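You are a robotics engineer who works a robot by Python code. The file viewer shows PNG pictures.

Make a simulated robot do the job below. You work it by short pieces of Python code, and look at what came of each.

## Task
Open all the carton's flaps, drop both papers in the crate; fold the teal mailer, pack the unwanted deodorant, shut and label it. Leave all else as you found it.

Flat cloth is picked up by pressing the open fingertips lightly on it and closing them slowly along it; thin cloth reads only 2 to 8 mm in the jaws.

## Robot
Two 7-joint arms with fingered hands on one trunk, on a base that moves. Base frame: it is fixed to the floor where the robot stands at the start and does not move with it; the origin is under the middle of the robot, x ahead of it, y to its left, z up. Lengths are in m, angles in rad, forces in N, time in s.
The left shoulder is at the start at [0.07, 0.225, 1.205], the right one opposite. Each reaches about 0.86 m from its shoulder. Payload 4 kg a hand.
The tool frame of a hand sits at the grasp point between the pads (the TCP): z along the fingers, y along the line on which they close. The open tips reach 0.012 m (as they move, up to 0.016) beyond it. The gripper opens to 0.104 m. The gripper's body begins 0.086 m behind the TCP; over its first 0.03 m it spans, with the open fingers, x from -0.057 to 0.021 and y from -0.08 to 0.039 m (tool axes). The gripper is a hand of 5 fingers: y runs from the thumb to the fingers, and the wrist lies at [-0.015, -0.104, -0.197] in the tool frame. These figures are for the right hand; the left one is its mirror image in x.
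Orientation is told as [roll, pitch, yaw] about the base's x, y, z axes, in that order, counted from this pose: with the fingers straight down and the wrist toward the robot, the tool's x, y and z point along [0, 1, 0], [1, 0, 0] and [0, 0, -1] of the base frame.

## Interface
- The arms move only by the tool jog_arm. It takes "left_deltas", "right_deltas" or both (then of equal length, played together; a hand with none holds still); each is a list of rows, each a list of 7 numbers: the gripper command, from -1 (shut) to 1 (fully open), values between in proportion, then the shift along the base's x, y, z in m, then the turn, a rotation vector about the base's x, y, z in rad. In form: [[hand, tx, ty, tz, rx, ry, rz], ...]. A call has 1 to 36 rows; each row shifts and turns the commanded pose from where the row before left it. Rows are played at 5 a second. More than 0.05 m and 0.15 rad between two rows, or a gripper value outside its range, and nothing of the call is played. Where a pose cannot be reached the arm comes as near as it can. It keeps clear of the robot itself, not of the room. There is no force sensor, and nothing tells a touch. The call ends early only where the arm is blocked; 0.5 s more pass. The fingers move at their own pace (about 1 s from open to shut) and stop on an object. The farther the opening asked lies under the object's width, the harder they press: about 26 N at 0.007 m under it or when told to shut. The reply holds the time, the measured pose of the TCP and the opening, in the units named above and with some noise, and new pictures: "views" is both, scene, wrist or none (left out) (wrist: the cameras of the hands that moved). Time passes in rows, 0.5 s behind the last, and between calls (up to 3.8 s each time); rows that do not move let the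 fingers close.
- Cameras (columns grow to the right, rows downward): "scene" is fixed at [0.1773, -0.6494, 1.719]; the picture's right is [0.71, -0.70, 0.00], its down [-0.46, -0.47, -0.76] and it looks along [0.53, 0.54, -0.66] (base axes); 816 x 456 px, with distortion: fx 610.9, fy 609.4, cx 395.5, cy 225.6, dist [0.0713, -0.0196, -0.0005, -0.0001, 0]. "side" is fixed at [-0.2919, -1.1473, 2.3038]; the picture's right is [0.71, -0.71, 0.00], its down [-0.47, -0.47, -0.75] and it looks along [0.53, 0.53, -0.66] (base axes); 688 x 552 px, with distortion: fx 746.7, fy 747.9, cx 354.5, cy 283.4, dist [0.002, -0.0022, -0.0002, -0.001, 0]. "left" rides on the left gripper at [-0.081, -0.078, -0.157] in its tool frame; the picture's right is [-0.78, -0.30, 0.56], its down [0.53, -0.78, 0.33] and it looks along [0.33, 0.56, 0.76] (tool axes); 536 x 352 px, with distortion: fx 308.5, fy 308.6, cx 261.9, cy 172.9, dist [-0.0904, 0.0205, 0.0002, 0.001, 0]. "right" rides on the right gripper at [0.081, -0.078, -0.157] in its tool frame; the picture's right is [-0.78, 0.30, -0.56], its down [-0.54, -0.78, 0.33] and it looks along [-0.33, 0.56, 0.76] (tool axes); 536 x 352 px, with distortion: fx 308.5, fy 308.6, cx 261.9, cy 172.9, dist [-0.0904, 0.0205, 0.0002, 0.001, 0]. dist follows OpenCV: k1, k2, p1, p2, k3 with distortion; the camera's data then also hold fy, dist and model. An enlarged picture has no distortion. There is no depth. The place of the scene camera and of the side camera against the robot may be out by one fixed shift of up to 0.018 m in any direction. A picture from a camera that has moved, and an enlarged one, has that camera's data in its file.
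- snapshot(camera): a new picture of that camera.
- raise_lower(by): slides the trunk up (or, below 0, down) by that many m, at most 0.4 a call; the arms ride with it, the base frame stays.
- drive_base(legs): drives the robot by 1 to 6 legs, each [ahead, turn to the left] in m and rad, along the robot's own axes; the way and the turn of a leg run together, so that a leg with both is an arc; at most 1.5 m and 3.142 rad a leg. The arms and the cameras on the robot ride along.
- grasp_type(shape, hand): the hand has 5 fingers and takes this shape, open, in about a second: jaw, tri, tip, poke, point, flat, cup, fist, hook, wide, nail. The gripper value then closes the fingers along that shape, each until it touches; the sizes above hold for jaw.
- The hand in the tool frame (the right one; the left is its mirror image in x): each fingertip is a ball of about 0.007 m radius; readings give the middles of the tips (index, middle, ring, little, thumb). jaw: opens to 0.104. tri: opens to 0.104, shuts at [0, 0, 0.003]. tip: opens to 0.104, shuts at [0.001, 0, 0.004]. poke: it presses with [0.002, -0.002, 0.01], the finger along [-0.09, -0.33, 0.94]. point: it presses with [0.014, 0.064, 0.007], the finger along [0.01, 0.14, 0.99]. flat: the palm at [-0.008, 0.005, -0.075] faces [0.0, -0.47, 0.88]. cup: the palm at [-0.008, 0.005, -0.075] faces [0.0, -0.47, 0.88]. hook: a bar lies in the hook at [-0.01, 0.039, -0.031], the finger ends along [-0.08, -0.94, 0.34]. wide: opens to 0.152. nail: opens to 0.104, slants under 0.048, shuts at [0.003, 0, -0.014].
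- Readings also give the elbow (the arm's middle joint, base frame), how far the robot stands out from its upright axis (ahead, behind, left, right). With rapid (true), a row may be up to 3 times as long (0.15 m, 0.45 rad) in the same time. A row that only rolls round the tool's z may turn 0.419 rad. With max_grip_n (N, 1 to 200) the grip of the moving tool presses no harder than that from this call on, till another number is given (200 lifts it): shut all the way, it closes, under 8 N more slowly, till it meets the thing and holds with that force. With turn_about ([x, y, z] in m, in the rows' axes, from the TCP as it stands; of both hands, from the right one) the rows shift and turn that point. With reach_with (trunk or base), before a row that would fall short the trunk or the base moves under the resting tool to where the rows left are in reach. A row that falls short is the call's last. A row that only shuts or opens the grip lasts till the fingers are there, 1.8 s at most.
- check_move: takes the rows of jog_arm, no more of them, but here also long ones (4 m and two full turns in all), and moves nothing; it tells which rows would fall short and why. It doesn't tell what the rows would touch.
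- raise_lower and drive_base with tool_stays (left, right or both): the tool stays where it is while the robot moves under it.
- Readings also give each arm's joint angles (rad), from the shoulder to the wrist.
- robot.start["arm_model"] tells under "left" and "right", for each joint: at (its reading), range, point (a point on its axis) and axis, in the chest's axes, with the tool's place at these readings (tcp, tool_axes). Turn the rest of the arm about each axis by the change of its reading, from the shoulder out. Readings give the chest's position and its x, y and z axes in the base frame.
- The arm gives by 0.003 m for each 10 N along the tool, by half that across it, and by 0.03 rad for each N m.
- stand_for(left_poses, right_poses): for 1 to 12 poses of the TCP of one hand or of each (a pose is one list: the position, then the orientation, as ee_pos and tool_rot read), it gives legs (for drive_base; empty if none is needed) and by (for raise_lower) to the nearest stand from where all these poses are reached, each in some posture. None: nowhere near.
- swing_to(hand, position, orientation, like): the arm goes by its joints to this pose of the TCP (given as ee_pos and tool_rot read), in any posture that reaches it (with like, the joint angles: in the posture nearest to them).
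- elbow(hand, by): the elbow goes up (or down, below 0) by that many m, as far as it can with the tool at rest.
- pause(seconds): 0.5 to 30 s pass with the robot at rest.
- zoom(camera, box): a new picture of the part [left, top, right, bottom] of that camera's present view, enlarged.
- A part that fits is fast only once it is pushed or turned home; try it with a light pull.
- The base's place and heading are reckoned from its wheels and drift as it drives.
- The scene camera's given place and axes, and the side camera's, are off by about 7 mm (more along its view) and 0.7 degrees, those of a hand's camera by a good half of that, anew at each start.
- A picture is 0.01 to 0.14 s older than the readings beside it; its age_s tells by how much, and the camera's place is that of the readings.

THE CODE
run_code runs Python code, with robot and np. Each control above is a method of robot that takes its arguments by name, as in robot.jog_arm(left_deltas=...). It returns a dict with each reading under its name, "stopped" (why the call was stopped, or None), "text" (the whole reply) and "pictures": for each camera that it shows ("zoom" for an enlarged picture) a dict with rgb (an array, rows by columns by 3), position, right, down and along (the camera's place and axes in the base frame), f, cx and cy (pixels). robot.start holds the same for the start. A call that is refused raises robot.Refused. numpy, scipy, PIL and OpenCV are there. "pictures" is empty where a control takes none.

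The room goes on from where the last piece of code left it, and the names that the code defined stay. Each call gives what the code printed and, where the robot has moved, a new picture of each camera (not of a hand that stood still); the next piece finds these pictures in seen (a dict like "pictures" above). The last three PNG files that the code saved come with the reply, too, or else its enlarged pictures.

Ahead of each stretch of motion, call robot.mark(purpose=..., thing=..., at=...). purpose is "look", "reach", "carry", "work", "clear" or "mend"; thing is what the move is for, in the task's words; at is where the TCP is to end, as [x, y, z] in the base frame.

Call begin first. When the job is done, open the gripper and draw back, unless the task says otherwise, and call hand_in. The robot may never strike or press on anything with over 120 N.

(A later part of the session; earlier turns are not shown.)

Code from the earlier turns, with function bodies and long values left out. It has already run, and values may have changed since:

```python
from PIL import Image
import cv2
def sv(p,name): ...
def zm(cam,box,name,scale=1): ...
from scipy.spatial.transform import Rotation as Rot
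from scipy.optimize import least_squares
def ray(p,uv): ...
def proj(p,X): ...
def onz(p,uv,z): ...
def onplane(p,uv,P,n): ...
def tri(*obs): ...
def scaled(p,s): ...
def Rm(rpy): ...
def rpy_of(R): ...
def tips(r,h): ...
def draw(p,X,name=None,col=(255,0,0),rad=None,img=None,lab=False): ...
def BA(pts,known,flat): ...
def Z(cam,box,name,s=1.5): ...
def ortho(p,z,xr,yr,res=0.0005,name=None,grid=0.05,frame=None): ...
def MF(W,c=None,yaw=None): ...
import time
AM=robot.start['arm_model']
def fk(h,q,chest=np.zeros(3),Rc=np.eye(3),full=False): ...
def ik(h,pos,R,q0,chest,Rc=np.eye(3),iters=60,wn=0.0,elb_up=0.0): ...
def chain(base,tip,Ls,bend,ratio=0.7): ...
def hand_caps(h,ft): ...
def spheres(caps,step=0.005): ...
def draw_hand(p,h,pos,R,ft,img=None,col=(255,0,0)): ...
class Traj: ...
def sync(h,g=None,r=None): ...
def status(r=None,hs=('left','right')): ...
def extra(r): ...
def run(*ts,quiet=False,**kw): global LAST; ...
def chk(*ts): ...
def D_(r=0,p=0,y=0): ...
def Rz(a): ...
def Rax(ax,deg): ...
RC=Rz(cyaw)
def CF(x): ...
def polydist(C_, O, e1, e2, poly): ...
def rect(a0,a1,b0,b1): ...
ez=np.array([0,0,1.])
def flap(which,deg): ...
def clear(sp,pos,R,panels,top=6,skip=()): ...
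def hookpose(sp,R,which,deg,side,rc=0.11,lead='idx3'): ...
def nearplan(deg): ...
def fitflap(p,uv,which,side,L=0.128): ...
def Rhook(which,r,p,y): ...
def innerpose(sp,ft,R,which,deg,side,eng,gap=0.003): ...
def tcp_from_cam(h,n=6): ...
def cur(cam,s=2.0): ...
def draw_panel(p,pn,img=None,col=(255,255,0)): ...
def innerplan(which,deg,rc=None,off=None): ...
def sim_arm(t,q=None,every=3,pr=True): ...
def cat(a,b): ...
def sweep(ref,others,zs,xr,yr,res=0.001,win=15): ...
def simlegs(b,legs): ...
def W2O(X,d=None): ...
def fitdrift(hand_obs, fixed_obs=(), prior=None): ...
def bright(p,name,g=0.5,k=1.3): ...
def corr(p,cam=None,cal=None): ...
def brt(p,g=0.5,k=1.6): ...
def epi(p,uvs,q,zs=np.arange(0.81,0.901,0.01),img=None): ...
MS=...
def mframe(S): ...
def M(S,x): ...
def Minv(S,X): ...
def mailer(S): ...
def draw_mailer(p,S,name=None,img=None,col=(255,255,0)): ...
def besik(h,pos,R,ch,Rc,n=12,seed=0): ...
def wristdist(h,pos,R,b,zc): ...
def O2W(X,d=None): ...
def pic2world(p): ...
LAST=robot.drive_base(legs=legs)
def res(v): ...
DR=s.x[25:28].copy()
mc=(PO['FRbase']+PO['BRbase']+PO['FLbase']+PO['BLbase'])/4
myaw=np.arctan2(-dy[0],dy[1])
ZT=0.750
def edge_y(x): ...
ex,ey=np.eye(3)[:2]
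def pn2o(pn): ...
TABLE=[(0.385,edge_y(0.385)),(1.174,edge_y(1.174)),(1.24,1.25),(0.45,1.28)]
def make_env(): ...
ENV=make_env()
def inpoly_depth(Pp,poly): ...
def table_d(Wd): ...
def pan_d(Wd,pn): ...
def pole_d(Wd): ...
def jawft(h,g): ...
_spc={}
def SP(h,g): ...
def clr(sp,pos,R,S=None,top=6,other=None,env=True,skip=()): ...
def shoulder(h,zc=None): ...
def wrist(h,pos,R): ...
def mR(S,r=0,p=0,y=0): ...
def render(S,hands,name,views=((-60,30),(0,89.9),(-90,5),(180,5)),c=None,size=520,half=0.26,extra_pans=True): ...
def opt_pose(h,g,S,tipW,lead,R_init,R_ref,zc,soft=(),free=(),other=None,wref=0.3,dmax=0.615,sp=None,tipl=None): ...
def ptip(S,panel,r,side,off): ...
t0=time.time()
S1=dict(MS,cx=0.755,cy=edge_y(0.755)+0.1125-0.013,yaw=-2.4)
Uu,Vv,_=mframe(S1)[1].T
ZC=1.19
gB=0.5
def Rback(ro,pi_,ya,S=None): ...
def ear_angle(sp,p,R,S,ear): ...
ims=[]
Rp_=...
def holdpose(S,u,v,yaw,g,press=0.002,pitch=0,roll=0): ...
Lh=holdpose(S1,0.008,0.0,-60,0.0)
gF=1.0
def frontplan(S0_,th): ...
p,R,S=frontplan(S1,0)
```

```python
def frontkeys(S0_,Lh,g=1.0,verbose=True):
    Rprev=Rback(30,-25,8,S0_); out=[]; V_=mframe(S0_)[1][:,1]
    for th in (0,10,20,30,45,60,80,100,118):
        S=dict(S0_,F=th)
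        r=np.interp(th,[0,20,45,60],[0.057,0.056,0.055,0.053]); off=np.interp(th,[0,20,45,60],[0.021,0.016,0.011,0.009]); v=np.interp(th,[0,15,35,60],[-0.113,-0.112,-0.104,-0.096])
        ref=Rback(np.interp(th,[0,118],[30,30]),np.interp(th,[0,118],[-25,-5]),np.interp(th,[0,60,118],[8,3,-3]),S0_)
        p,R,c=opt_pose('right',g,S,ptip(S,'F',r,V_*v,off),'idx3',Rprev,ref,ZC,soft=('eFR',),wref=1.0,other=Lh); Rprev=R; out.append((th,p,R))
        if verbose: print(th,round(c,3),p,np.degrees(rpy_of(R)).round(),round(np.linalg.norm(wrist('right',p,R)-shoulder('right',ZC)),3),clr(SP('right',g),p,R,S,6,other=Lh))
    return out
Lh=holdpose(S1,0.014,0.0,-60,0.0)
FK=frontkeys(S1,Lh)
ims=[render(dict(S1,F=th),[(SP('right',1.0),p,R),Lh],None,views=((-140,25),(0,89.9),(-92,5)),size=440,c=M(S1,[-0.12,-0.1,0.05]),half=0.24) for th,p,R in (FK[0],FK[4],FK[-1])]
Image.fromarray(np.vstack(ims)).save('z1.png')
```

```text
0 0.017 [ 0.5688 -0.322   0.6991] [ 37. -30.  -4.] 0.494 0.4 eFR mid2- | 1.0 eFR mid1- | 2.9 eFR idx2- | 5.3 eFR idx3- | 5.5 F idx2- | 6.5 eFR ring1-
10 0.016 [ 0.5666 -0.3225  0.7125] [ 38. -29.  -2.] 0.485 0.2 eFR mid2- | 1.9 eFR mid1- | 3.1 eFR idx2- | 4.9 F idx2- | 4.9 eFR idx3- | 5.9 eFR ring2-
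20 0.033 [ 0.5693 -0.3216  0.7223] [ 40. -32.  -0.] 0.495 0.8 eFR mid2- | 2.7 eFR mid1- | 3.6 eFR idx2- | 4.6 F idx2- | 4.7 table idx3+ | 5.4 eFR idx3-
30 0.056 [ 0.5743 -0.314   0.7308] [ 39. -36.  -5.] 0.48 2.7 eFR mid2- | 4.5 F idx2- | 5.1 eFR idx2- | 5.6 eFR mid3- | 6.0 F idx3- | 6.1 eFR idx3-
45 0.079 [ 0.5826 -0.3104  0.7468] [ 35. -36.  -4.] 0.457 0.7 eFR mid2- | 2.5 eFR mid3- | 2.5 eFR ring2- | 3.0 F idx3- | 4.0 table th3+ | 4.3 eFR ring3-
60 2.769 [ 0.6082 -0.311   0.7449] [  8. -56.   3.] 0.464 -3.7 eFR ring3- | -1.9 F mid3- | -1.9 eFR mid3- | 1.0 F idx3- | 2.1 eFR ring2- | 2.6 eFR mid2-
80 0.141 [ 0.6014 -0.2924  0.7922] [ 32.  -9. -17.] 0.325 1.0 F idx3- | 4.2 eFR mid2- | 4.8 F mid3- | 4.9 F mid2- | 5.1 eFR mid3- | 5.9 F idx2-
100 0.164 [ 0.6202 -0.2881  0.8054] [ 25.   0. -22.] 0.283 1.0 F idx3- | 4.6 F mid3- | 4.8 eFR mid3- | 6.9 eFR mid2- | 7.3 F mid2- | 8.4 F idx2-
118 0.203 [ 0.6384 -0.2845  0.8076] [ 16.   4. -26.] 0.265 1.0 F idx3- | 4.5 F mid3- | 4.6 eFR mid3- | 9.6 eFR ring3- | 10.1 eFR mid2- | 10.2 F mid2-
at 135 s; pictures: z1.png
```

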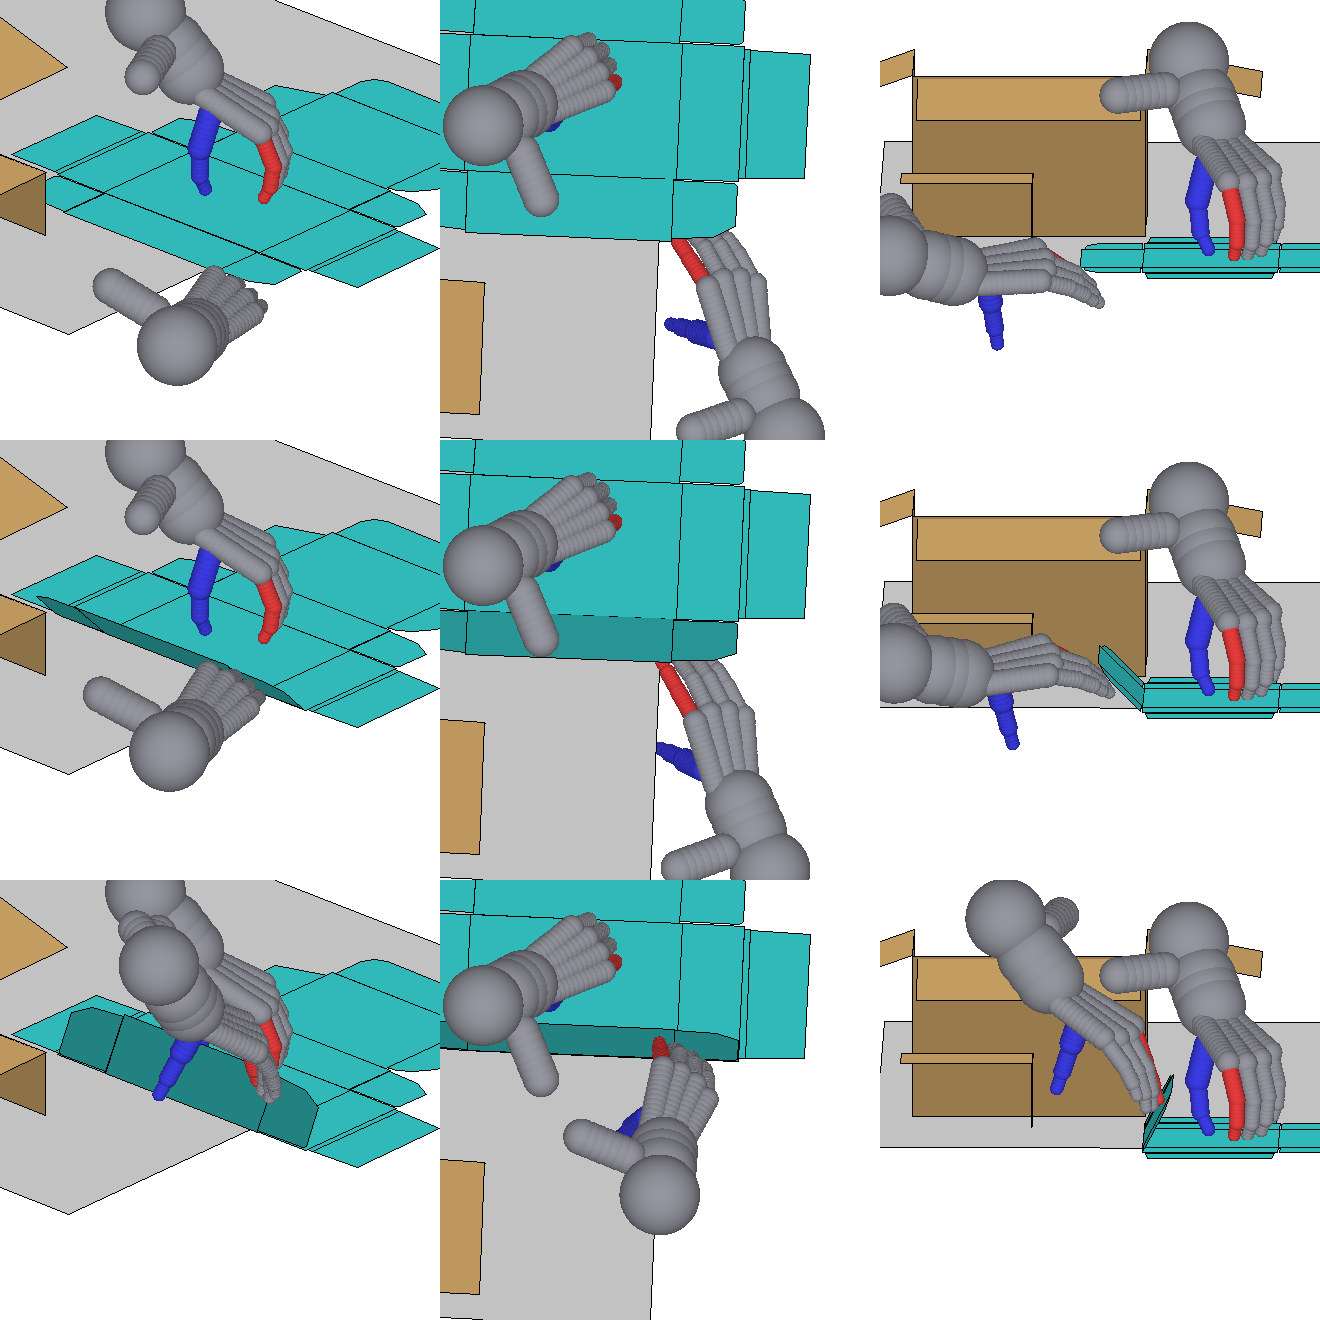

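```python
def frontkeys(S0_,Lh,g=-0.8,verbose=True):
    out=[]; V_=mframe(S0_)[1][:,1]; sp=SP('right',g); C_,r_,n_=sp
    for th in (0,10,20,30,40,50,60,75,90,105,118):
        S=dict(S0_,F=th)
        r=np.interp(th,[0,20,45,60],[0.057,0.056,0.055,0.053]); v=np.interp(th,[0,22,45,75],[-0.114,-0.113,-0.100,-0.07])
        R=mframe(S0_)[1]@Rz(np.radians(np.interp(th,[0,40,90],[14,12,2])))@Rax([1,0,0],np.interp(th,[0,30,75],[24,22,8]))@D_(0,np.interp(th,[0,30,60,118],[-60,-57,-45,-32]),0)
        p=ptip(S,'F',r,V_*v,0.03)-R@jawft('right',g)[0]; O,e1,e2,_=pn=mailer(S)['F']; n=np.cross(e1,e2)
        for i in range(60):
            if (pan_d(p+C_@R.T,pn)[0]-r_).min()<(0.004 if th==0 else 0.0006): break
            p=p+n*0.0005
        out.append((th,p,R))
        if verbose: print(th,p,np.degrees(rpy_of(R)).round(),round(np.linalg.norm(wrist('right',p,R)-shoulder('right',ZC)),3),clr(sp,p,R,S,7,other=Lh))
    return out
FK=frontkeys(S1,Lh)
ims=[render(dict(S1,F=th),[(SP('right',-0.8),p,R),Lh],None,views=((-140,25),(0,89.9),(-92,5)),size=440,c=M(S1,[-0.16,-0.1,0.05]),half=0.24) for th,p,R in (FK[0],FK[4],FK[-1])]
Image.fromarray(np.vstack(ims)).save('z1.png')
```

```text
0 [ 0.6105 -0.3234  0.7137] [ 42. -52. -24.] 0.519 -15.9 table cam+ | -3.7 eFR mid2- | -3.2 eFR mid1- | -2.1 eFR idx2- | -1.3 eFR ring1- | -0.6 eFR ring2- | 3.7 F idx2-
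10 [ 0.6082 -0.323   0.731 ] [ 40. -52. -22.] 0.5 -5.0 eFR mid2- | -3.8 eFR idx2- | -3.8 eFR ring2- | -0.3 eFR idx3- | 0.1 eFR ring1+ | 0.4 F idx2- | 1.4 eFR mid1+
20 [ 0.6081 -0.3227  0.7423] [ 38. -51. -21.] 0.486 -3.4 eFR mid2- | -2.6 eFR ring2- | -2.1 eFR idx2- | 0.2 eFR idx3- | 0.4 F idx2- | 2.3 eFR ring1+ | 2.4 F idx3-
30 [ 0.6091 -0.3182  0.7517] [ 37. -51. -20.] 0.472 -0.3 eFR mid2- | -0.2 eFR ring2- | 0.2 table th2+ | 0.4 F idx2- | 1.3 eFR idx2- | 2.5 table th3+ | 2.9 F idx3-
40 [ 0.6129 -0.3135  0.7634] [ 30. -49. -14.] 0.446 -2.0 eFR ring2- | -1.4 eFR mid2- | -1.2 table th3+ | 0.2 F idx2- | 0.8 table th2+ | 2.1 eFR idx2- | 2.5 F idx3-
50 [ 0.6173 -0.3063  0.7724] [ 23. -47. -10.] 0.418 -0.9 eFR ring2- | 0.2 eFR mid2- | 0.5 F mid2- | 2.3 eFR ring3- | 2.6 F idx2- | 3.1 eFR mid3- | 3.4 F mid3-
60 [ 0.6241 -0.2969  0.7806] [ 18. -44.  -7.] 0.389 -0.6 eFR ring2- | 0.3 F mid2- | 1.8 eFR ring3- | 2.9 eFR mid2- | 3.2 F mid3- | 3.6 F ring2- | 3.7 F idx2-
75 [ 0.637  -0.2825  0.7919] [ 11. -41.  -4.] 0.355 0.6 F ring2- | 1.8 F mid2- | 2.4 F ring3- | 2.8 eFR ring2- | 3.6 F mid3- | 4.6 eFR ring3- | 5.1 F idx2-
90 [ 0.6541 -0.2827  0.7987] [ 10. -38.  -7.] 0.337 0.5 F ring2- | 0.8 F mid2- | 2.3 F ring3- | 2.6 F mid3- | 2.9 eFR ring2- | 3.9 F idx2- | 4.0 F idx3-
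105 [ 0.6704 -0.2835  0.8001] [ 10. -35.  -6.] 0.331 0.2 F mid3- | 0.8 F ring2- | 0.9 F mid2- | 1.5 F idx3- | 1.5 F ring3- | 3.2 eFR ring2- | 4.5 F idx2-
118 [ 0.6817 -0.2841  0.7985] [  9. -32.  -5.] 0.328 0.3 F mid3- | 1.7 F ring3- | 2.0 F idx3- | 3.7 F mid2- | 3.7 F ring2- | 5.3 eFR ring3- | 5.7 eFR ring2-
at 135 s; pictures: z1.png
```

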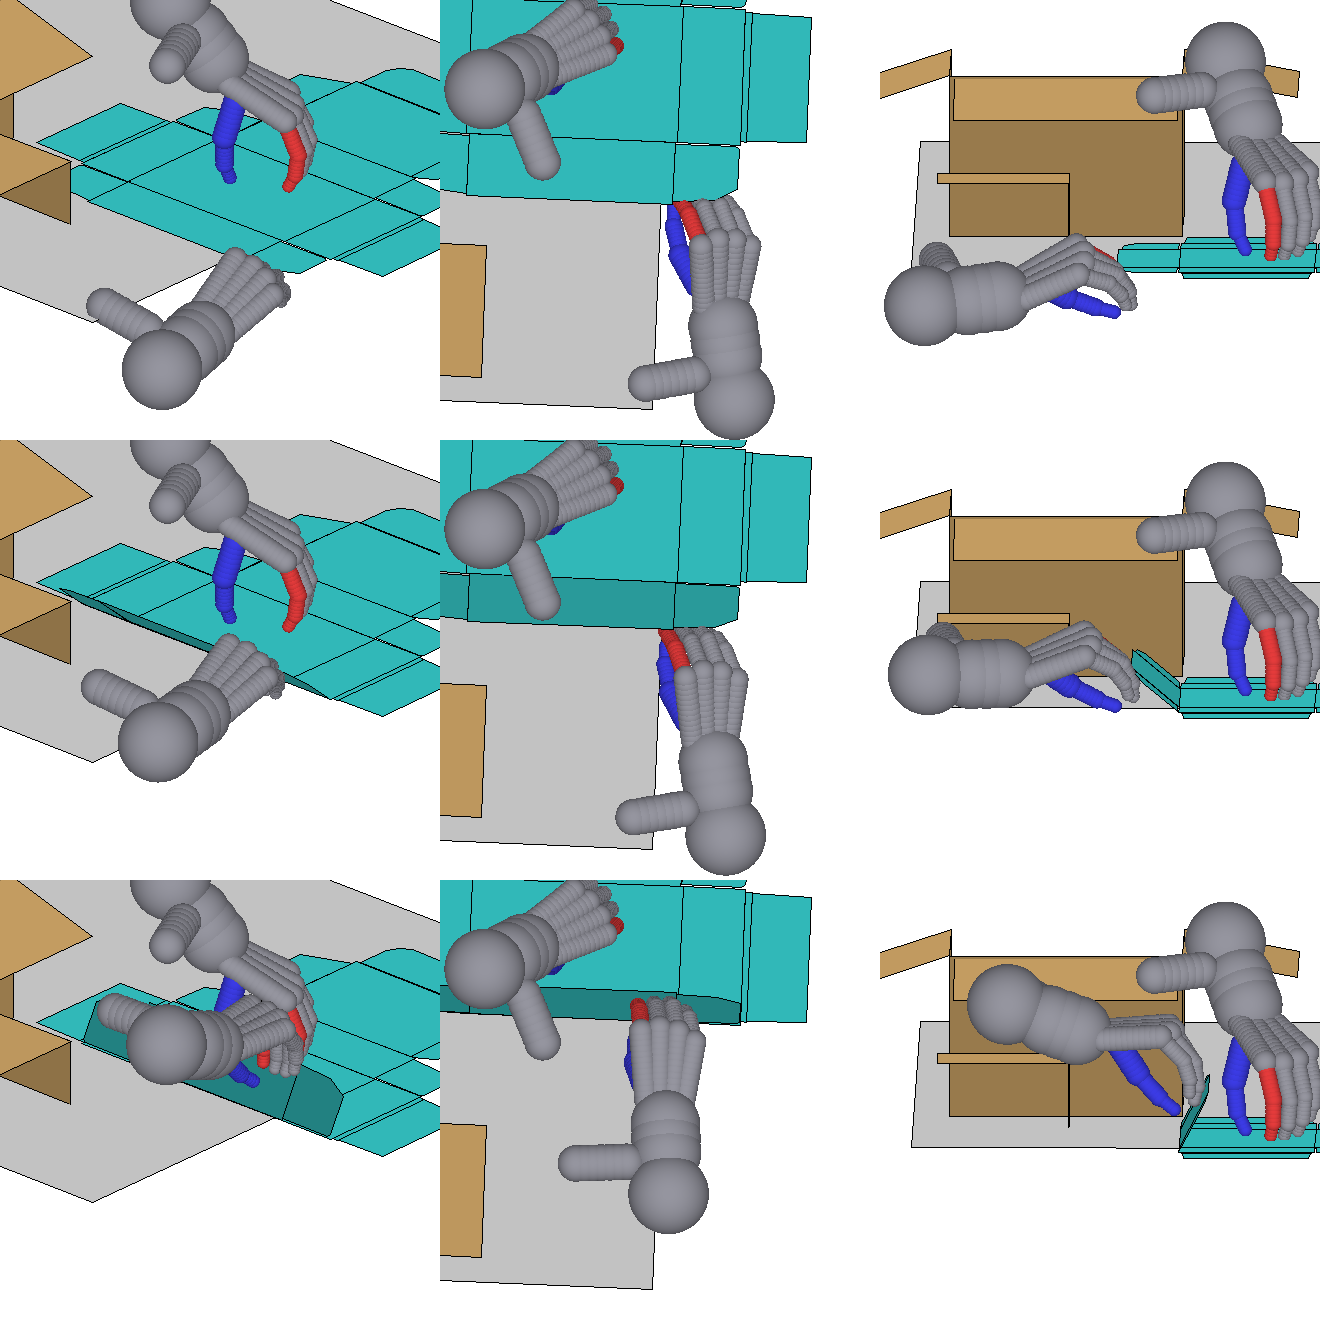

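```python
def touch(sp,p,R,pn,gap=0.0006,n=None,maxn=120):
    C_,r_,n_=sp; n=np.cross(pn[1],pn[2]) if n is None else n
    for i in range(maxn):
        if (pan_d(p+C_@R.T,pn)[0]-r_).min()<gap: break
        p=p+n*0.0005
    return p
def frontkeys(S0_,Lh,g=0.7,verbose=True,ths=(0,10,20,30,40,50,60,75,90,105,118)):
    out=[]; V_=mframe(S0_)[1][:,1]; sp=SP('right',g)
    for th in ths:
        S=dict(S0_,F=th)
        r=np.interp(th,[0,20,45,60],[0.057,0.056,0.055,0.053]); v=np.interp(th,[0,22,45,70,100],[-0.113,-0.112,-0.106,-0.102,-0.09])
        R=mframe(S0_)[1]@Rz(np.radians(np.interp(th,[0,50,90],[6,6,-6])))@Rax([1,0,0],np.interp(th,[0,40,100],[32,30,22]))@D_(0,np.interp(th,[0,30,60,118],[-34,-32,-22,-12]),0)
        p=touch(sp,ptip(S,'F',r,V_*v,0.035)-R@jawft('right',g)[0],R,mailer(S)['F'],0.004 if th==0 else 0.0006)
        out.append((th,p,R))
        if verbose: print(th,p,np.degrees(rpy_of(R)).round(),round(np.linalg.norm(wrist('right',p,R)-shoulder('right',ZC)),3),clr(sp,p,R,S,8,other=Lh))
    return out
FK=frontkeys(S1,Lh)
```

```text
0 [ 0.5747 -0.3127  0.6998] [ 37. -28. -16.] 0.464 -0.4 eFR idx2- | 1.4 eFR mid1- | 1.5 eFR mid2- | 3.9 F idx2- | 5.6 eFR idx3- | 6.5 eFR idx1+ | 6.5 table idx3+ | 7.6 F idx3-
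10 [ 0.5726 -0.3126  0.7177] [ 36. -28. -15.] 0.447 -3.3 eFR idx2- | -1.1 eFR mid2- | -0.6 eFR idx3- | 0.4 F idx2- | 2.3 F idx3- | 2.7 table th2+ | 3.3 eFR mid1+ | 4.8 eFR ring2-
20 [ 0.5726 -0.3127  0.7292] [ 36. -28. -15.] 0.435 -2.7 table th2+ | -1.6 eFR idx2- | -0.2 table th3+ | 0.1 eFR mid2- | 0.2 eFR idx3- | 0.5 F idx2- | 2.3 F idx3- | 5.6 eFR mid1-
30 [ 0.5744 -0.3111  0.74  ] [ 35. -27. -14.] 0.422 -5.4 table th3+ | -4.8 table th2+ | -0.1 eFR idx2- | 0.4 F idx2- | 1.7 eFR idx3- | 1.7 eFR mid2- | 2.2 F idx3- | 6.2 eFR mid3-
40 [ 0.577  -0.3103  0.752 ] [ 33. -25. -12.] 0.405 -9.2 table th3+ | -4.1 table th2+ | 0.4 F idx2- | 0.7 eFR idx2- | 1.8 eFR mid2- | 2.2 F idx3- | 2.5 eFR idx3- | 5.6 eFR mid3-
50 [ 0.5825 -0.3103  0.7634] [ 31. -22.  -9.] 0.388 -7.4 table th3+ | 0.2 F idx2- | 0.6 eFR idx2- | 0.6 eFR mid2- | 2.0 F idx3- | 2.4 eFR idx3- | 3.4 table th2+ | 3.7 eFR mid3-
60 [ 0.5899 -0.3083  0.773 ] [ 29. -19. -10.] 0.367 -3.7 table th3+ | 0.4 F idx2- | 0.8 eFR mid2- | 1.0 eFR idx2- | 2.2 F idx3- | 2.8 eFR idx3- | 2.9 eFR mid3- | 3.7 eFR ring2-
75 [ 0.6043 -0.303   0.7843] [ 27. -17. -12.] 0.34 -0.2 eFR mid2- | 0.5 F idx2- | 1.6 eFR mid3- | 2.0 F idx3- | 2.4 eFR ring2- | 3.0 eFR idx2- | 3.3 F mid2- | 4.2 F mid3-
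90 [ 0.6191 -0.2951  0.7908] [ 24. -15. -15.] 0.318 0.5 F idx3- | 1.0 eFR mid2- | 1.3 F mid2- | 1.9 F mid3- | 2.3 eFR mid3- | 2.5 F idx2- | 3.8 eFR ring3- | 3.9 eFR ring2-
105 [ 0.6322 -0.2928  0.7934] [ 23. -13. -14.] 0.312 0.5 F mid3- | 1.0 F idx3- | 1.6 eFR ring3- | 2.8 F mid2- | 2.9 eFR mid2- | 3.1 eFR mid3- | 4.7 eFR ring2- | 5.8 F ring3-
118 [ 0.6423 -0.2939  0.7935] [ 22. -11. -13.] 0.315 0.4 F mid3- | 0.7 eFR ring3- | 2.5 F idx3- | 3.0 eFR mid3- | 5.2 F ring3- | 5.3 F mid2- | 5.4 eFR mid2- | 6.3 eFR ring2-
at 135 s; pictures: none, as the robot has not moved
```

```python
def frontkeys(S0_,Lh,g=0.7,verbose=True,ths=(0,10,20,30,40,50,60,75,90,105,118)):
    out=[]; V_=mframe(S0_)[1][:,1]; sp=SP('right',g)
    for th in ths:
        S=dict(S0_,F=th)
        r=np.interp(th,[0,20,45,60],[0.057,0.056,0.055,0.053]); v=np.interp(th,[0,22,45,70,100],[-0.113,-0.112,-0.107,-0.102,-0.09])
        R=mframe(S0_)[1]@Rz(np.radians(np.interp(th,[0,35,55,90],[13,17,16,-3])))@Rax([1,0,0],np.interp(th,[0,40,100],[32,32,24]))@D_(0,np.interp(th,[0,30,60,118],[-34,-32,-22,-12]),0)
        p=touch(sp,ptip(S,'F',r,V_*v,0.035)-R@jawft('right',g)[0],R,mailer(S)['F'],0.005 if th==0 else 0.0006)
        out.append((th,p,R))
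        if verbose: print(th,p,np.degrees(rpy_of(R)).round(),clr(sp,p,R,S,8,other=Lh))
    return out
FK=frontkeys(S1,Lh)
robot.mark(purpose='reach',thing="teal mailer",at=[0.865,-0.116,0.76])
LAST=robot.raise_lower(by=-0.115); extra(LAST)
LAST=robot.grasp_type(shape='jaw',hand='right'); sync('left');sync('right',1.0); status()
_,pH0,RH0=holdpose(MS,0.014,0.0,-60,0.0)
tL=Traj('left').hold(3).via([(pH0+[0,0.0,0.06],RH0,0.0),(pH0+[0,0,0.012],RH0,0.0)],v=0.03,smooth=0.03,ease=(True,False)).to(pH0,v=0.006,ease=(False,True))
pw=FK[0][1]+[-0.04,-0.012,0.0]; Rw=FK[0][2]
tR=Traj('right').via([([0.60,-0.35,0.87],D_(22,-15,15),0.7),(pw+[0,-0.015,0.07],Rw,0.7),(pw,Rw,0.7)],v=0.04,smooth=0.04)
chk(tL,tR); o=sim_arm(tL); o=sim_arm(tR)
for i in range(0,len(tR)+1,2): print(i,clr(SP('right',0.7),tR.p[i],tR.R[i],MS,3,other=(SP('left',0),tL.p[i],tL.R[i])),'||',clr(SP('left',0),tL.p[i],tL.R[i],MS,3))
```

```text
0 [ 0.5743 -0.3181  0.7003] [ 37. -28.  -9.] -2.5 eFR mid1- | -1.9 eFR idx2- | -1.8 eFR mid2- | 4.5 eFR idx1+ | 4.5 eFR ring1- | 4.8 F idx2- | 5.1 eFR idx3- | 5.2 eFR ring2-
10 [ 0.5724 -0.3188  0.7188] [ 37. -28.  -7.] -5.1 eFR idx2- | -5.0 eFR mid2- | -1.8 eFR idx3- | -1.3 eFR mid1+ | 0.2 eFR ring2- | 0.5 F idx2- | 0.9 eFR ring1- | 2.3 F idx3-
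20 [ 0.5727 -0.3196  0.7303] [ 37. -27.  -6.] -4.0 eFR mid2- | -3.6 eFR idx2- | -1.4 eFR idx3- | 0.1 eFR mid1+ | 0.2 eFR ring2- | 0.4 F idx2- | 1.2 eFR ring1- | 2.2 F idx3-
30 [ 0.5744 -0.3191  0.7406] [ 36. -27.  -4.] -2.6 eFR mid2- | -1.5 eFR idx2- | 0.3 eFR idx3- | 0.4 F idx2- | 0.5 eFR ring2- | 1.4 eFR ring1- | 1.5 eFR mid1- | 2.2 F idx3-
40 [ 0.5771 -0.3191  0.7522] [ 35. -24.  -2.] -2.3 eFR mid2- | -0.5 eFR ring2- | -0.3 eFR idx2- | 0.3 F idx2- | 0.4 eFR ring1- | 1.5 eFR idx3- | 2.1 F idx3- | 2.2 eFR mid1-
50 [ 0.5822 -0.319   0.7629] [ 33. -22.   0.] -2.4 eFR mid2- | -1.7 eFR ring2- | -0.1 eFR ring1- | 0.3 F idx2- | 0.4 eFR idx2- | 2.1 F idx3- | 2.2 eFR idx3- | 2.2 eFR mid3-
60 [ 0.5894 -0.3168  0.7725] [ 31. -19.  -0.] -2.1 eFR mid2- | -1.7 eFR ring2- | 0.4 F idx2- | 0.6 eFR idx2- | 0.9 eFR mid3- | 1.2 eFR ring3- | 1.7 eFR ring1- | 2.2 F idx3-
75 [ 0.6037 -0.3082  0.7842] [ 29. -17.  -6.] -1.9 eFR mid2- | -1.1 eFR ring2- | -0.1 eFR mid3- | 0.3 F idx2- | 0.7 eFR ring3- | 2.1 F idx3- | 2.2 F mid2- | 2.3 eFR idx2-
90 [ 0.6189 -0.2973  0.7908] [ 26. -15. -13.] -0.0 eFR mid2- | 0.4 F mid2- | 0.5 F idx3- | 1.0 F mid3- | 1.4 eFR mid3- | 1.9 eFR ring2- | 2.1 eFR ring3- | 2.3 F idx2-
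105 [ 0.631  -0.295   0.7936] [ 25. -13. -11.] 0.6 F mid3- | 0.7 eFR ring3- | 2.0 F idx3- | 2.6 F mid2- | 2.7 eFR mid2- | 3.2 eFR mid3- | 3.4 eFR ring2- | 5.0 F ring3-
118 [ 0.6413 -0.2962  0.7938] [ 24. -11. -10.] -0.3 eFR ring3- | 0.4 F mid3- | 3.2 eFR mid3- | 3.5 F idx3- | 4.4 F ring3- | 4.9 eFR ring2- | 5.0 F mid2- | 5.1 eFR mid2-
t 137.8 stopped None chest [0.3457, 0.0574, 1.1929] base [0.3462, 0.0575, -0.084]
  left jaw pos [0.767, -0.0054, 0.9457] rpy [  0.    0.  -58.8] gap 0.0523 err mm [0. 0. 0.] deg [0. 0. 0.]
    q [1.552, 0.531, -1.723, 2.126, 1.005, -0.96, 0.836] elbow [0.7403, 0.4009, 1.1831]
  right jaw pos [0.7439, -0.2645, 0.9444] rpy [ 0.2 -0.1 56.6] gap 0.0967 err mm [0. 0. 0.] deg [0. 0. 0.]
    q [0.51, 1.375, -0.576, 2.077, 1.716, -1.035, -0.55] elbow [0.4239, -0.495, 1.1353]
check(15 rows, step 1): right hand would fall short: row 10, 11, 12, 13 (row 10: joint 2, 3 at its end (1 is at the shoulder); short by 0.015 m and 0.052 rad; another posture of the arm reaches the last pose; with reach_with the robot looks for a place from which the rows are in reach)
left fingertips at the last pose, as now bent (base frame): [[0.879, -0.146, 0.756], [0.893, -0.136, 0.756], [0.907, -0.128, 0.76], [0.92, -0.121, 0.773], [0.846, -0.087, 0.757]]
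right fingertips at the last pose, as now bent (base frame): [[0.586, -0.332, 0.729], [0.59, -0.346, 0.719], [0.59, -0.361, 0.714], [0.581, -0.385, 0.717], [0.484, -0.32, 0.672]]
left 0 [ 0.767 -0.005  0.946] [ 1.55  0.53 -1.72  2.12  1.01 -0.96  0.83] 0.0 [0.741 0.399 1.185]
left 3 [ 0.767 -0.005  0.946] [ 1.55  0.53 -1.72  2.12  1.01 -0.96  0.83] 0.0 [0.741 0.399 1.185]
left 6 [ 0.804 -0.047  0.899] [ 1.46  0.38 -1.76  1.89  0.94 -0.89  0.81] 0.0 [0.753 0.354 1.156]
left 9 [ 0.847 -0.095  0.844] [ 1.37  0.2  -1.79  1.56  0.94 -0.78  0.74] 0.0 [0.757 0.296 1.123]
left 12 [ 0.866 -0.116  0.772] [ 1.24  0.08 -1.83  1.29  0.91 -0.65  0.67] 0.0 [0.745 0.258 1.082]
left 15 [ 0.866 -0.116  0.76 ] [ 1.22  0.08 -1.84  1.26  0.9  -0.63  0.67] 0.0 [0.743 0.255 1.075]
right 0 [ 0.744 -0.264  0.944] [ 0.51  1.37 -0.58  2.08  1.72 -1.03 -0.55] 0.0 [ 0.42  -0.497  1.135]
right 3 [ 0.687 -0.298  0.915] [ 0.33  1.8  -0.84  2.15  2.34 -0.44 -0.98] 0.0 [ 0.363 -0.496  1.254]
right 6 [ 0.62  -0.338  0.88 ] [ 1.19  1.95 -1.9   2.11  2.78 -0.43 -1.41] 0.0 [ 0.27  -0.476  1.226]
right 9 [ 0.563 -0.347  0.813] [ 1.68  2.28 -2.42  2.01  2.79 -0.58 -1.53] 0.0315 [ 0.172 -0.413  1.156]
right 12 [ 0.534 -0.334  0.717] [ 1.69  2.39 -2.42  1.96  2.73 -0.65 -1.44] 0.1232 [ 0.149 -0.388  1.15 ]
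right 15 [ 0.534 -0.33   0.7  ] [ 1.69  2.39 -2.42  1.96  2.7  -0.64 -1.42] 0.1375 [ 0.149 -0.388  1.15 ]
0  || 
2  || 
4 39.8 pole wrist+ || 
6 32.5 pole wrist+ || 
8  || 
10 34.2 table th3+ || 
12 23.8 table idx3+ | 28.2 table th2+ | 30.4 table idx2+ || 9.5 base mid3+ | 10.0 base idx3+ | 10.5 base th3+
14 20.2 table idx3+ | 26.4 table idx2+ | 33.5 table th2+ || -0.3 base mid3+ | 0.2 base idx3+ | 0.7 base th3+
at 138 s; pictures: scene, right, left, side
```

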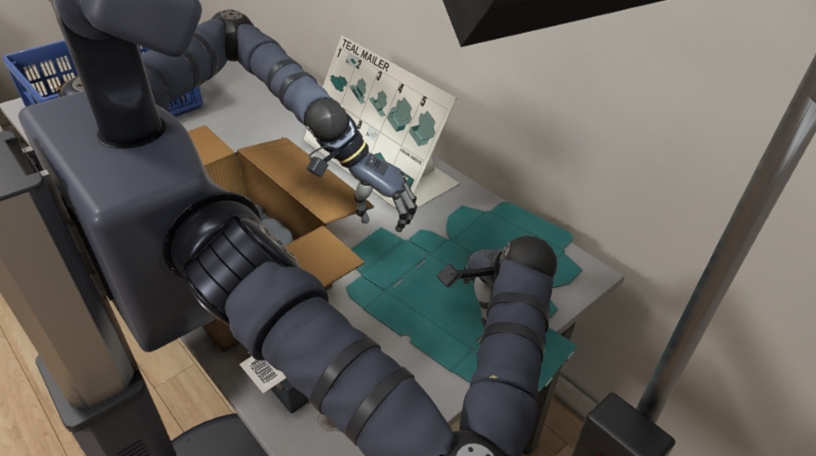

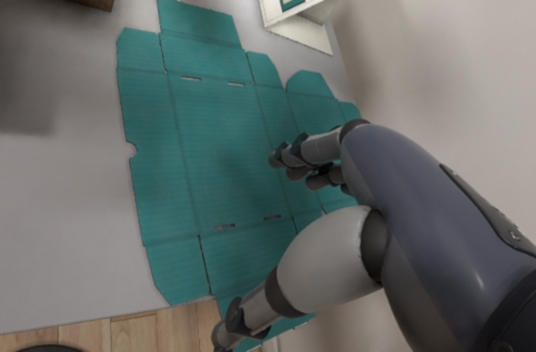

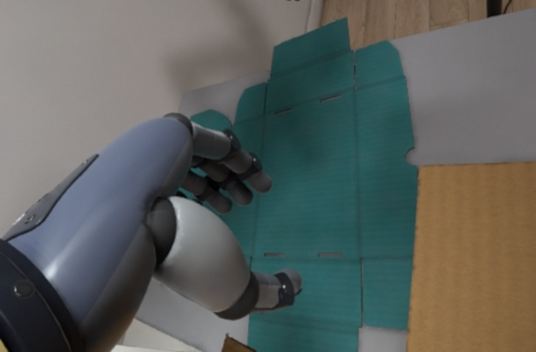

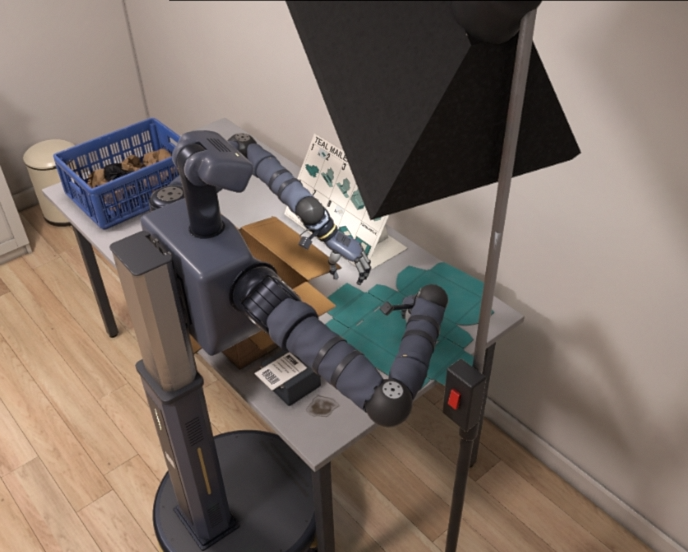

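```python
import inspect
a=cur('scene',2); sv(a,'a.png')
b=cur('side',2); sv(b,'b.png')
```

```text
at 143 s; pictures: a.png, b.png
```

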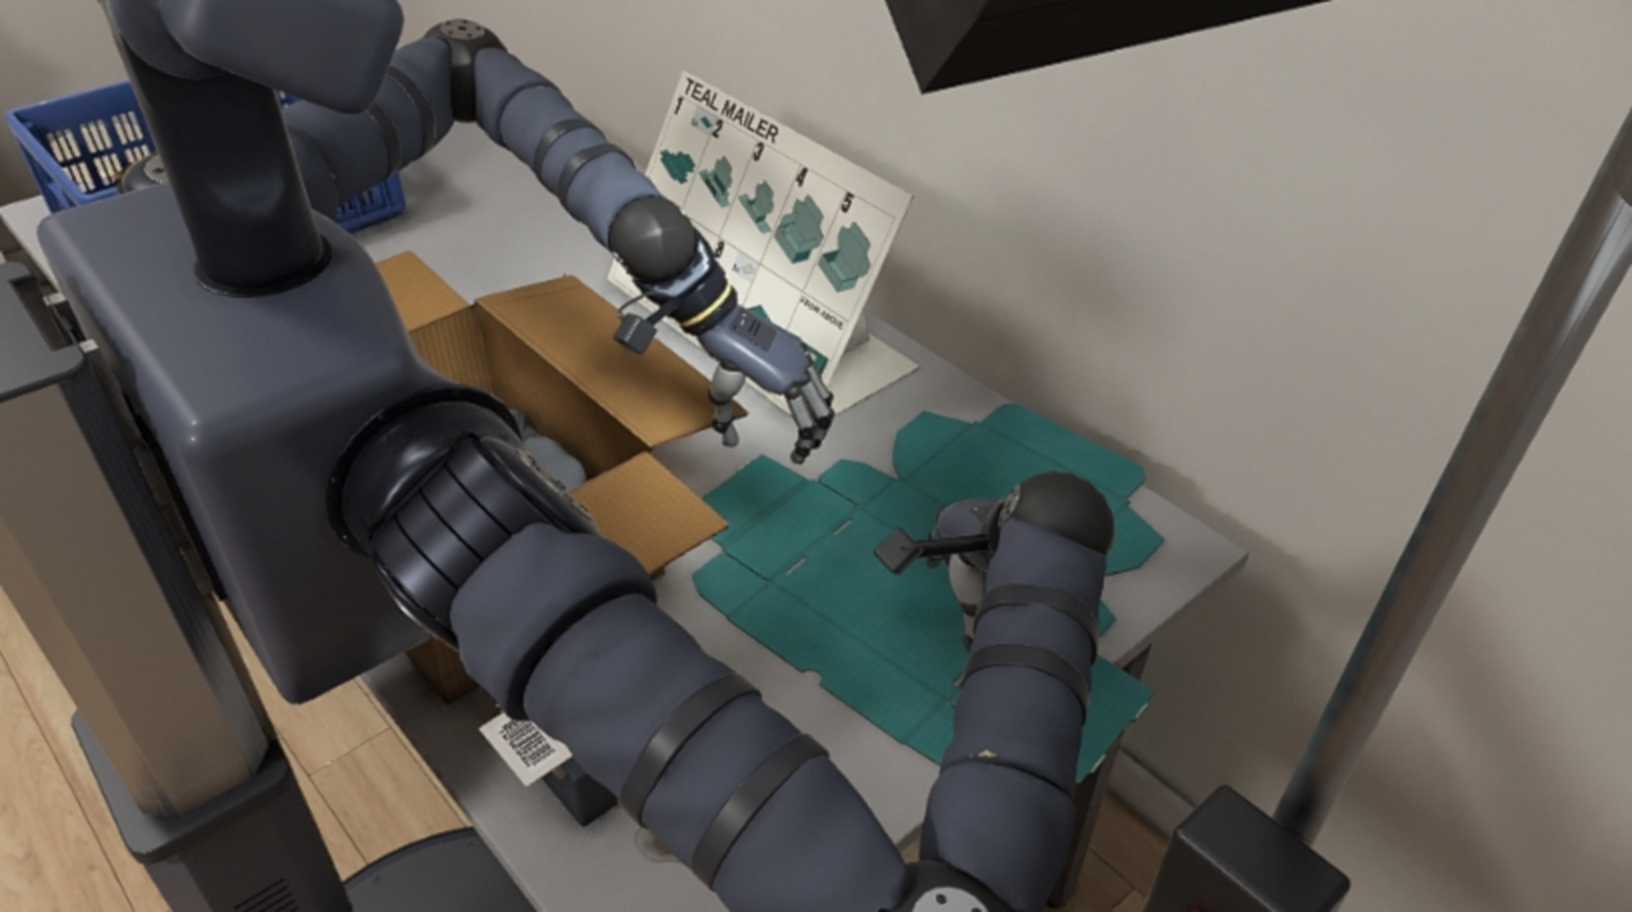

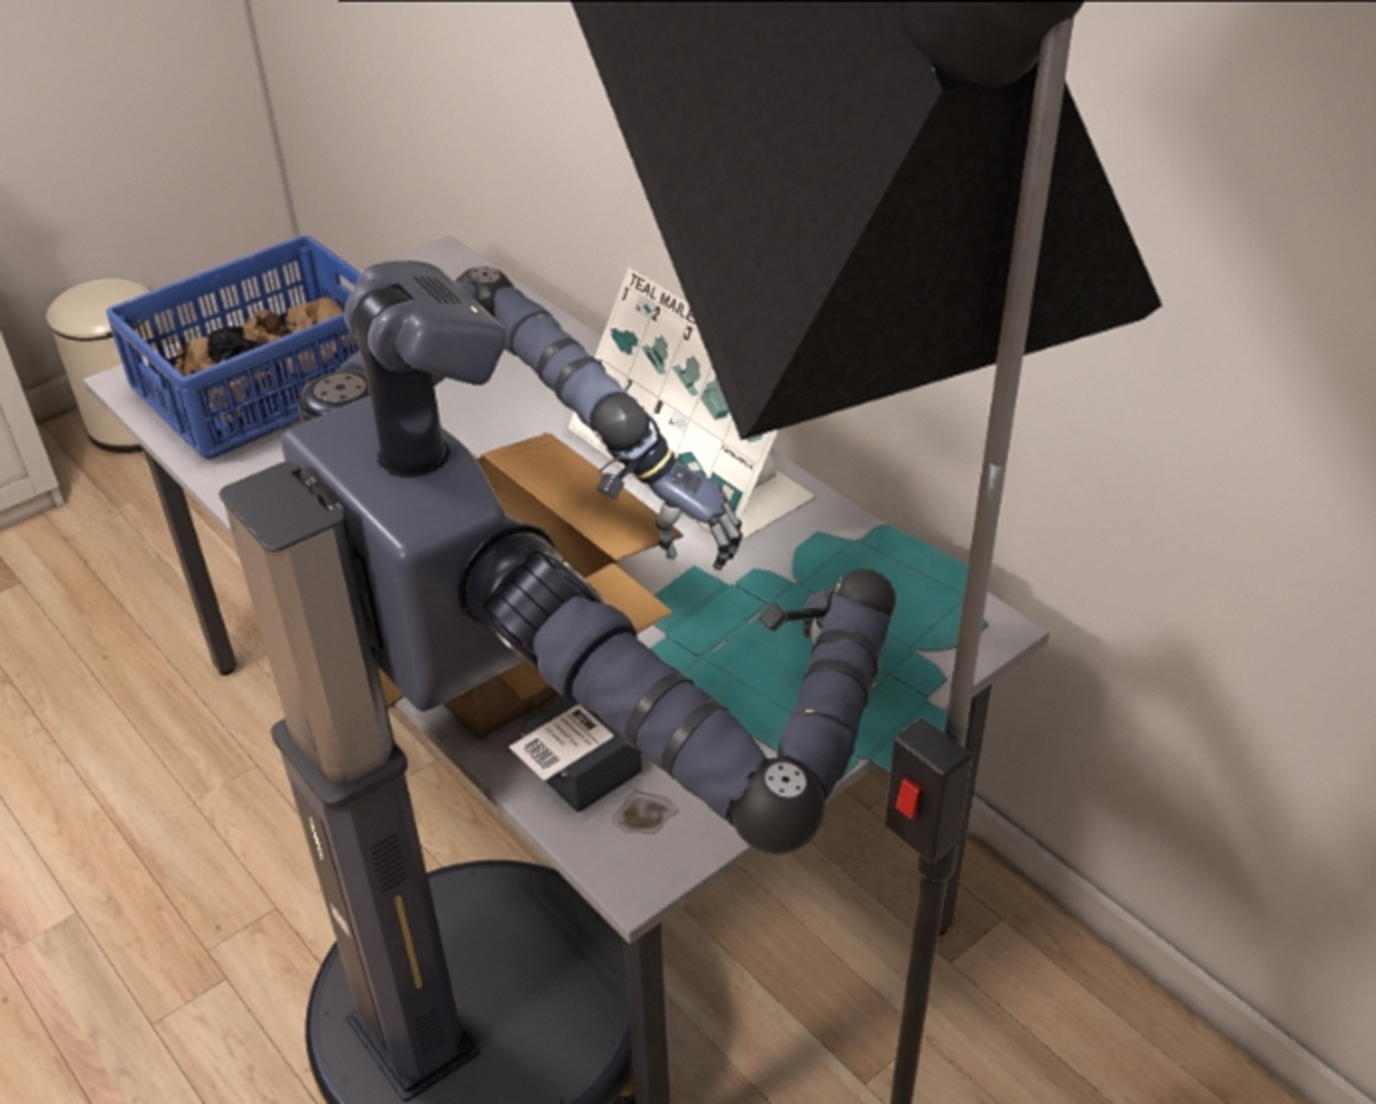

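```python
print(AM['right']['range'])
ch=np.array(LAST['chest position']); Rc=np.array(LAST['chest axes']).T
print(ch,LAST['right_joint angles'],LAST['left_joint angles'])
for th,p,R in FK:
    sols=besik('right',p,R,ch,Rc,n=6)
    print(th,p.round(3),np.degrees(rpy_of(R)).round(),wrist('right',p,R).round(3))
    for q,el in sols[:3]: print('    ',q.round(2),el.round(3))
```

```text
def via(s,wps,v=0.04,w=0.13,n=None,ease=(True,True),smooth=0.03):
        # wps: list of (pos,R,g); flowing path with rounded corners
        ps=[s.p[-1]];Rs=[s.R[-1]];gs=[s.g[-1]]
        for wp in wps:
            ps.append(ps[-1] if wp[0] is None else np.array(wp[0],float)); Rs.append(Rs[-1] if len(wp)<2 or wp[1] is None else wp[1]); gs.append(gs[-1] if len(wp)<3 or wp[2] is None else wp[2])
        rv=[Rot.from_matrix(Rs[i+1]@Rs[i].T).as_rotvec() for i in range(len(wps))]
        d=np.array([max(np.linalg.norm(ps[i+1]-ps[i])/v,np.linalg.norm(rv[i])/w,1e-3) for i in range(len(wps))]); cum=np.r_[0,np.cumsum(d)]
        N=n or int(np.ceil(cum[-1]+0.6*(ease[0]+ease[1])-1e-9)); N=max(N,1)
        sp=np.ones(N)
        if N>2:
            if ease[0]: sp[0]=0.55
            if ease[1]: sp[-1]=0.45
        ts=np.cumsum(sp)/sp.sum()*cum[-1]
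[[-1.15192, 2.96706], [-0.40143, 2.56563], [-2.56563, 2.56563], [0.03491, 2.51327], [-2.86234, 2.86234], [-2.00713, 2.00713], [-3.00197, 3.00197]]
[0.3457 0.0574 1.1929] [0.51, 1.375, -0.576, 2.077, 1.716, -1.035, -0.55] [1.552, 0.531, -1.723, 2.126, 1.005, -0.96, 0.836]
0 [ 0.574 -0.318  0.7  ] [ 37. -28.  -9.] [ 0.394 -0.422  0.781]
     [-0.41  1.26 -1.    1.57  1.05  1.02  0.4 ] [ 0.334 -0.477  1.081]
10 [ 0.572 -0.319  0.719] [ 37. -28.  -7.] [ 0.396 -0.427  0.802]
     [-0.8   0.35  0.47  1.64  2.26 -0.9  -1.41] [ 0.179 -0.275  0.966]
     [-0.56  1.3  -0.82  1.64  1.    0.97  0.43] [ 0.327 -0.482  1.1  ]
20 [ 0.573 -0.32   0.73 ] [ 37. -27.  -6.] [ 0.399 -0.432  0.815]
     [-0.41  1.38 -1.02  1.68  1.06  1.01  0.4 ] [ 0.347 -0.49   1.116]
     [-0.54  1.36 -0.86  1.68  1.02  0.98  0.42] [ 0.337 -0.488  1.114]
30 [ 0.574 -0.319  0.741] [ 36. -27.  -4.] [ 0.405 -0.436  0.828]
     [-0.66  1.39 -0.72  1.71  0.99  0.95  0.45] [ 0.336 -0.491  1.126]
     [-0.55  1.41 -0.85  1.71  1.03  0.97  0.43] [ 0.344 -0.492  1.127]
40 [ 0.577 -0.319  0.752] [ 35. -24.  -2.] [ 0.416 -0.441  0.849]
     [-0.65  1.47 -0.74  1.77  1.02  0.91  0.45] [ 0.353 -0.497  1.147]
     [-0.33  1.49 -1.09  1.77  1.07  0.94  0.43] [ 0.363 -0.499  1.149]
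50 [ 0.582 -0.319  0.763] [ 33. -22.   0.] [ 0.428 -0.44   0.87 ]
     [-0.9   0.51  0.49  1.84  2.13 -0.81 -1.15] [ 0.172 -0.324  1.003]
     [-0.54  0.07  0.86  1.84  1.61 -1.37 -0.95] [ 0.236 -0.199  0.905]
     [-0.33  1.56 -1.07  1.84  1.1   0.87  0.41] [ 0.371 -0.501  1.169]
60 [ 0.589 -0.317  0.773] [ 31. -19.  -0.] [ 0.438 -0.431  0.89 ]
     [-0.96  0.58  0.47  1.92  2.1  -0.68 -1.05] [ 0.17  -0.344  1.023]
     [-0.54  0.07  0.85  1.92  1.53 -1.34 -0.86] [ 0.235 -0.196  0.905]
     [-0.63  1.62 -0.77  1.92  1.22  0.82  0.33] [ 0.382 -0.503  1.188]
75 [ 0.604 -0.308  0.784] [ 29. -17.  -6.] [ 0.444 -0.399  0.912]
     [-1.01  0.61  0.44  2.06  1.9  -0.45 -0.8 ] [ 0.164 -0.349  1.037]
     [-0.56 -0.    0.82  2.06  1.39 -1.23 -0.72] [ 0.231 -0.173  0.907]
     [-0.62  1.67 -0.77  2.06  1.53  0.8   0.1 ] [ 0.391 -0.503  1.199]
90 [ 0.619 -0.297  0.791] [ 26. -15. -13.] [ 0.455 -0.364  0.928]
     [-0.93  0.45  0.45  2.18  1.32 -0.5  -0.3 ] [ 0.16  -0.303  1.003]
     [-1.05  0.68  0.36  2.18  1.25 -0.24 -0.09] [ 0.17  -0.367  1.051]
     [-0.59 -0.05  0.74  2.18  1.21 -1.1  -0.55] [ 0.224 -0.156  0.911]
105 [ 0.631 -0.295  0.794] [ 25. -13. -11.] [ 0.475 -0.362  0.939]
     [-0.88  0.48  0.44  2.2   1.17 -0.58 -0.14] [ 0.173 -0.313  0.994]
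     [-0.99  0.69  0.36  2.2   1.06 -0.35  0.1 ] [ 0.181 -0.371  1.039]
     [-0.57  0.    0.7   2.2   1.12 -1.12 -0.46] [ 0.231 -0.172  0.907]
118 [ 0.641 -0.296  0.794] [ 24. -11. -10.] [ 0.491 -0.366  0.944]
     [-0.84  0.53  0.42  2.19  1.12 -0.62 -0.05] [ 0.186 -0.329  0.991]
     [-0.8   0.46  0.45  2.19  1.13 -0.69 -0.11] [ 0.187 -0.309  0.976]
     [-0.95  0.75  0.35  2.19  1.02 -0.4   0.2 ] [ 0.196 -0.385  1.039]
at 143 s; pictures: none, as the robot has not moved
```

```python
print(ENV.keys())
q0=np.array(LAST['right_joint angles'])
def family(h,p,R,ch,Rc,q):
    # self-motion sweep
    out=[]
    for sg in (1,-1):
        qq=q.copy()
        for i in range(40):
            pp,Rq,pt,ax=fk(h,qq,ch,Rc,True); J=np.vstack([np.cross(ax,pp-pt).T,ax.T]); nv=np.linalg.svd(J)[2][-1]
            if i==0: nv=nv*sg
            elif nv@last<0: nv=-nv
            last=nv; q2,e1,e2,el=ik(h,p,R,qq+0.2*nv,ch,Rc)
            if e1>1e-3 or np.linalg.norm(q2-qq)<0.05: break
            qq=q2; out.append((sg*(i+1),qq.copy(),el))
    out.sort(key=lambda x:x[0]); return out
th,p,R=FK[0]
q,e1,e2,el=ik('right',p,R,np.array([-0.8,0.35,0.47,1.64,2.26,-0.9,-1.41]),ch,Rc); print(q,e1,el)
for i,qq,el in family('right',p,R,ch,Rc,q)[::2]: print(i,qq.round(2),el.round(3))
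```

```text
dict_keys(['flapR', 'flapFar', 'flapN', 'cartR', 'cartF', 'cartN', 'disp', 'dispB'])
[-0.7573  0.3186  0.4591  1.5703  2.2642 -0.9116 -1.46  ] 4.244733164365558e-06 [ 0.1873 -0.267   0.9549]
-5 [-0.87  0.62  0.16  1.57  2.86 -0.72 -1.85] [ 0.191 -0.352  1.006]
-3 [-0.85  0.54  0.25  1.57  2.67 -0.76 -1.72] [ 0.185 -0.328  0.992]
-1 [-0.79  0.39  0.38  1.57  2.4  -0.85 -1.54] [ 0.184 -0.288  0.968]
2 [-0.66  0.17  0.62  1.57  2.02 -1.07 -1.34] [ 0.205 -0.223  0.928]
4 [-0.54  0.03  0.81  1.57  1.8  -1.26 -1.27] [ 0.238 -0.182  0.903]
6 [-0.39 -0.09  1.02  1.57  1.61 -1.46 -1.24] [ 0.282 -0.15   0.883]
8 [-0.22 -0.17  1.24  1.57  1.42 -1.66 -1.25] [ 0.335 -0.13   0.871]
10 [-0.04 -0.21  1.47  1.57  1.23 -1.84 -1.3 ] [ 0.39  -0.123  0.866]
12 [ 0.14 -0.21  1.69  1.57  1.02 -2.01 -1.38] [ 0.443 -0.128  0.869]
at 143 s; pictures: none, as the robot has not moved
```

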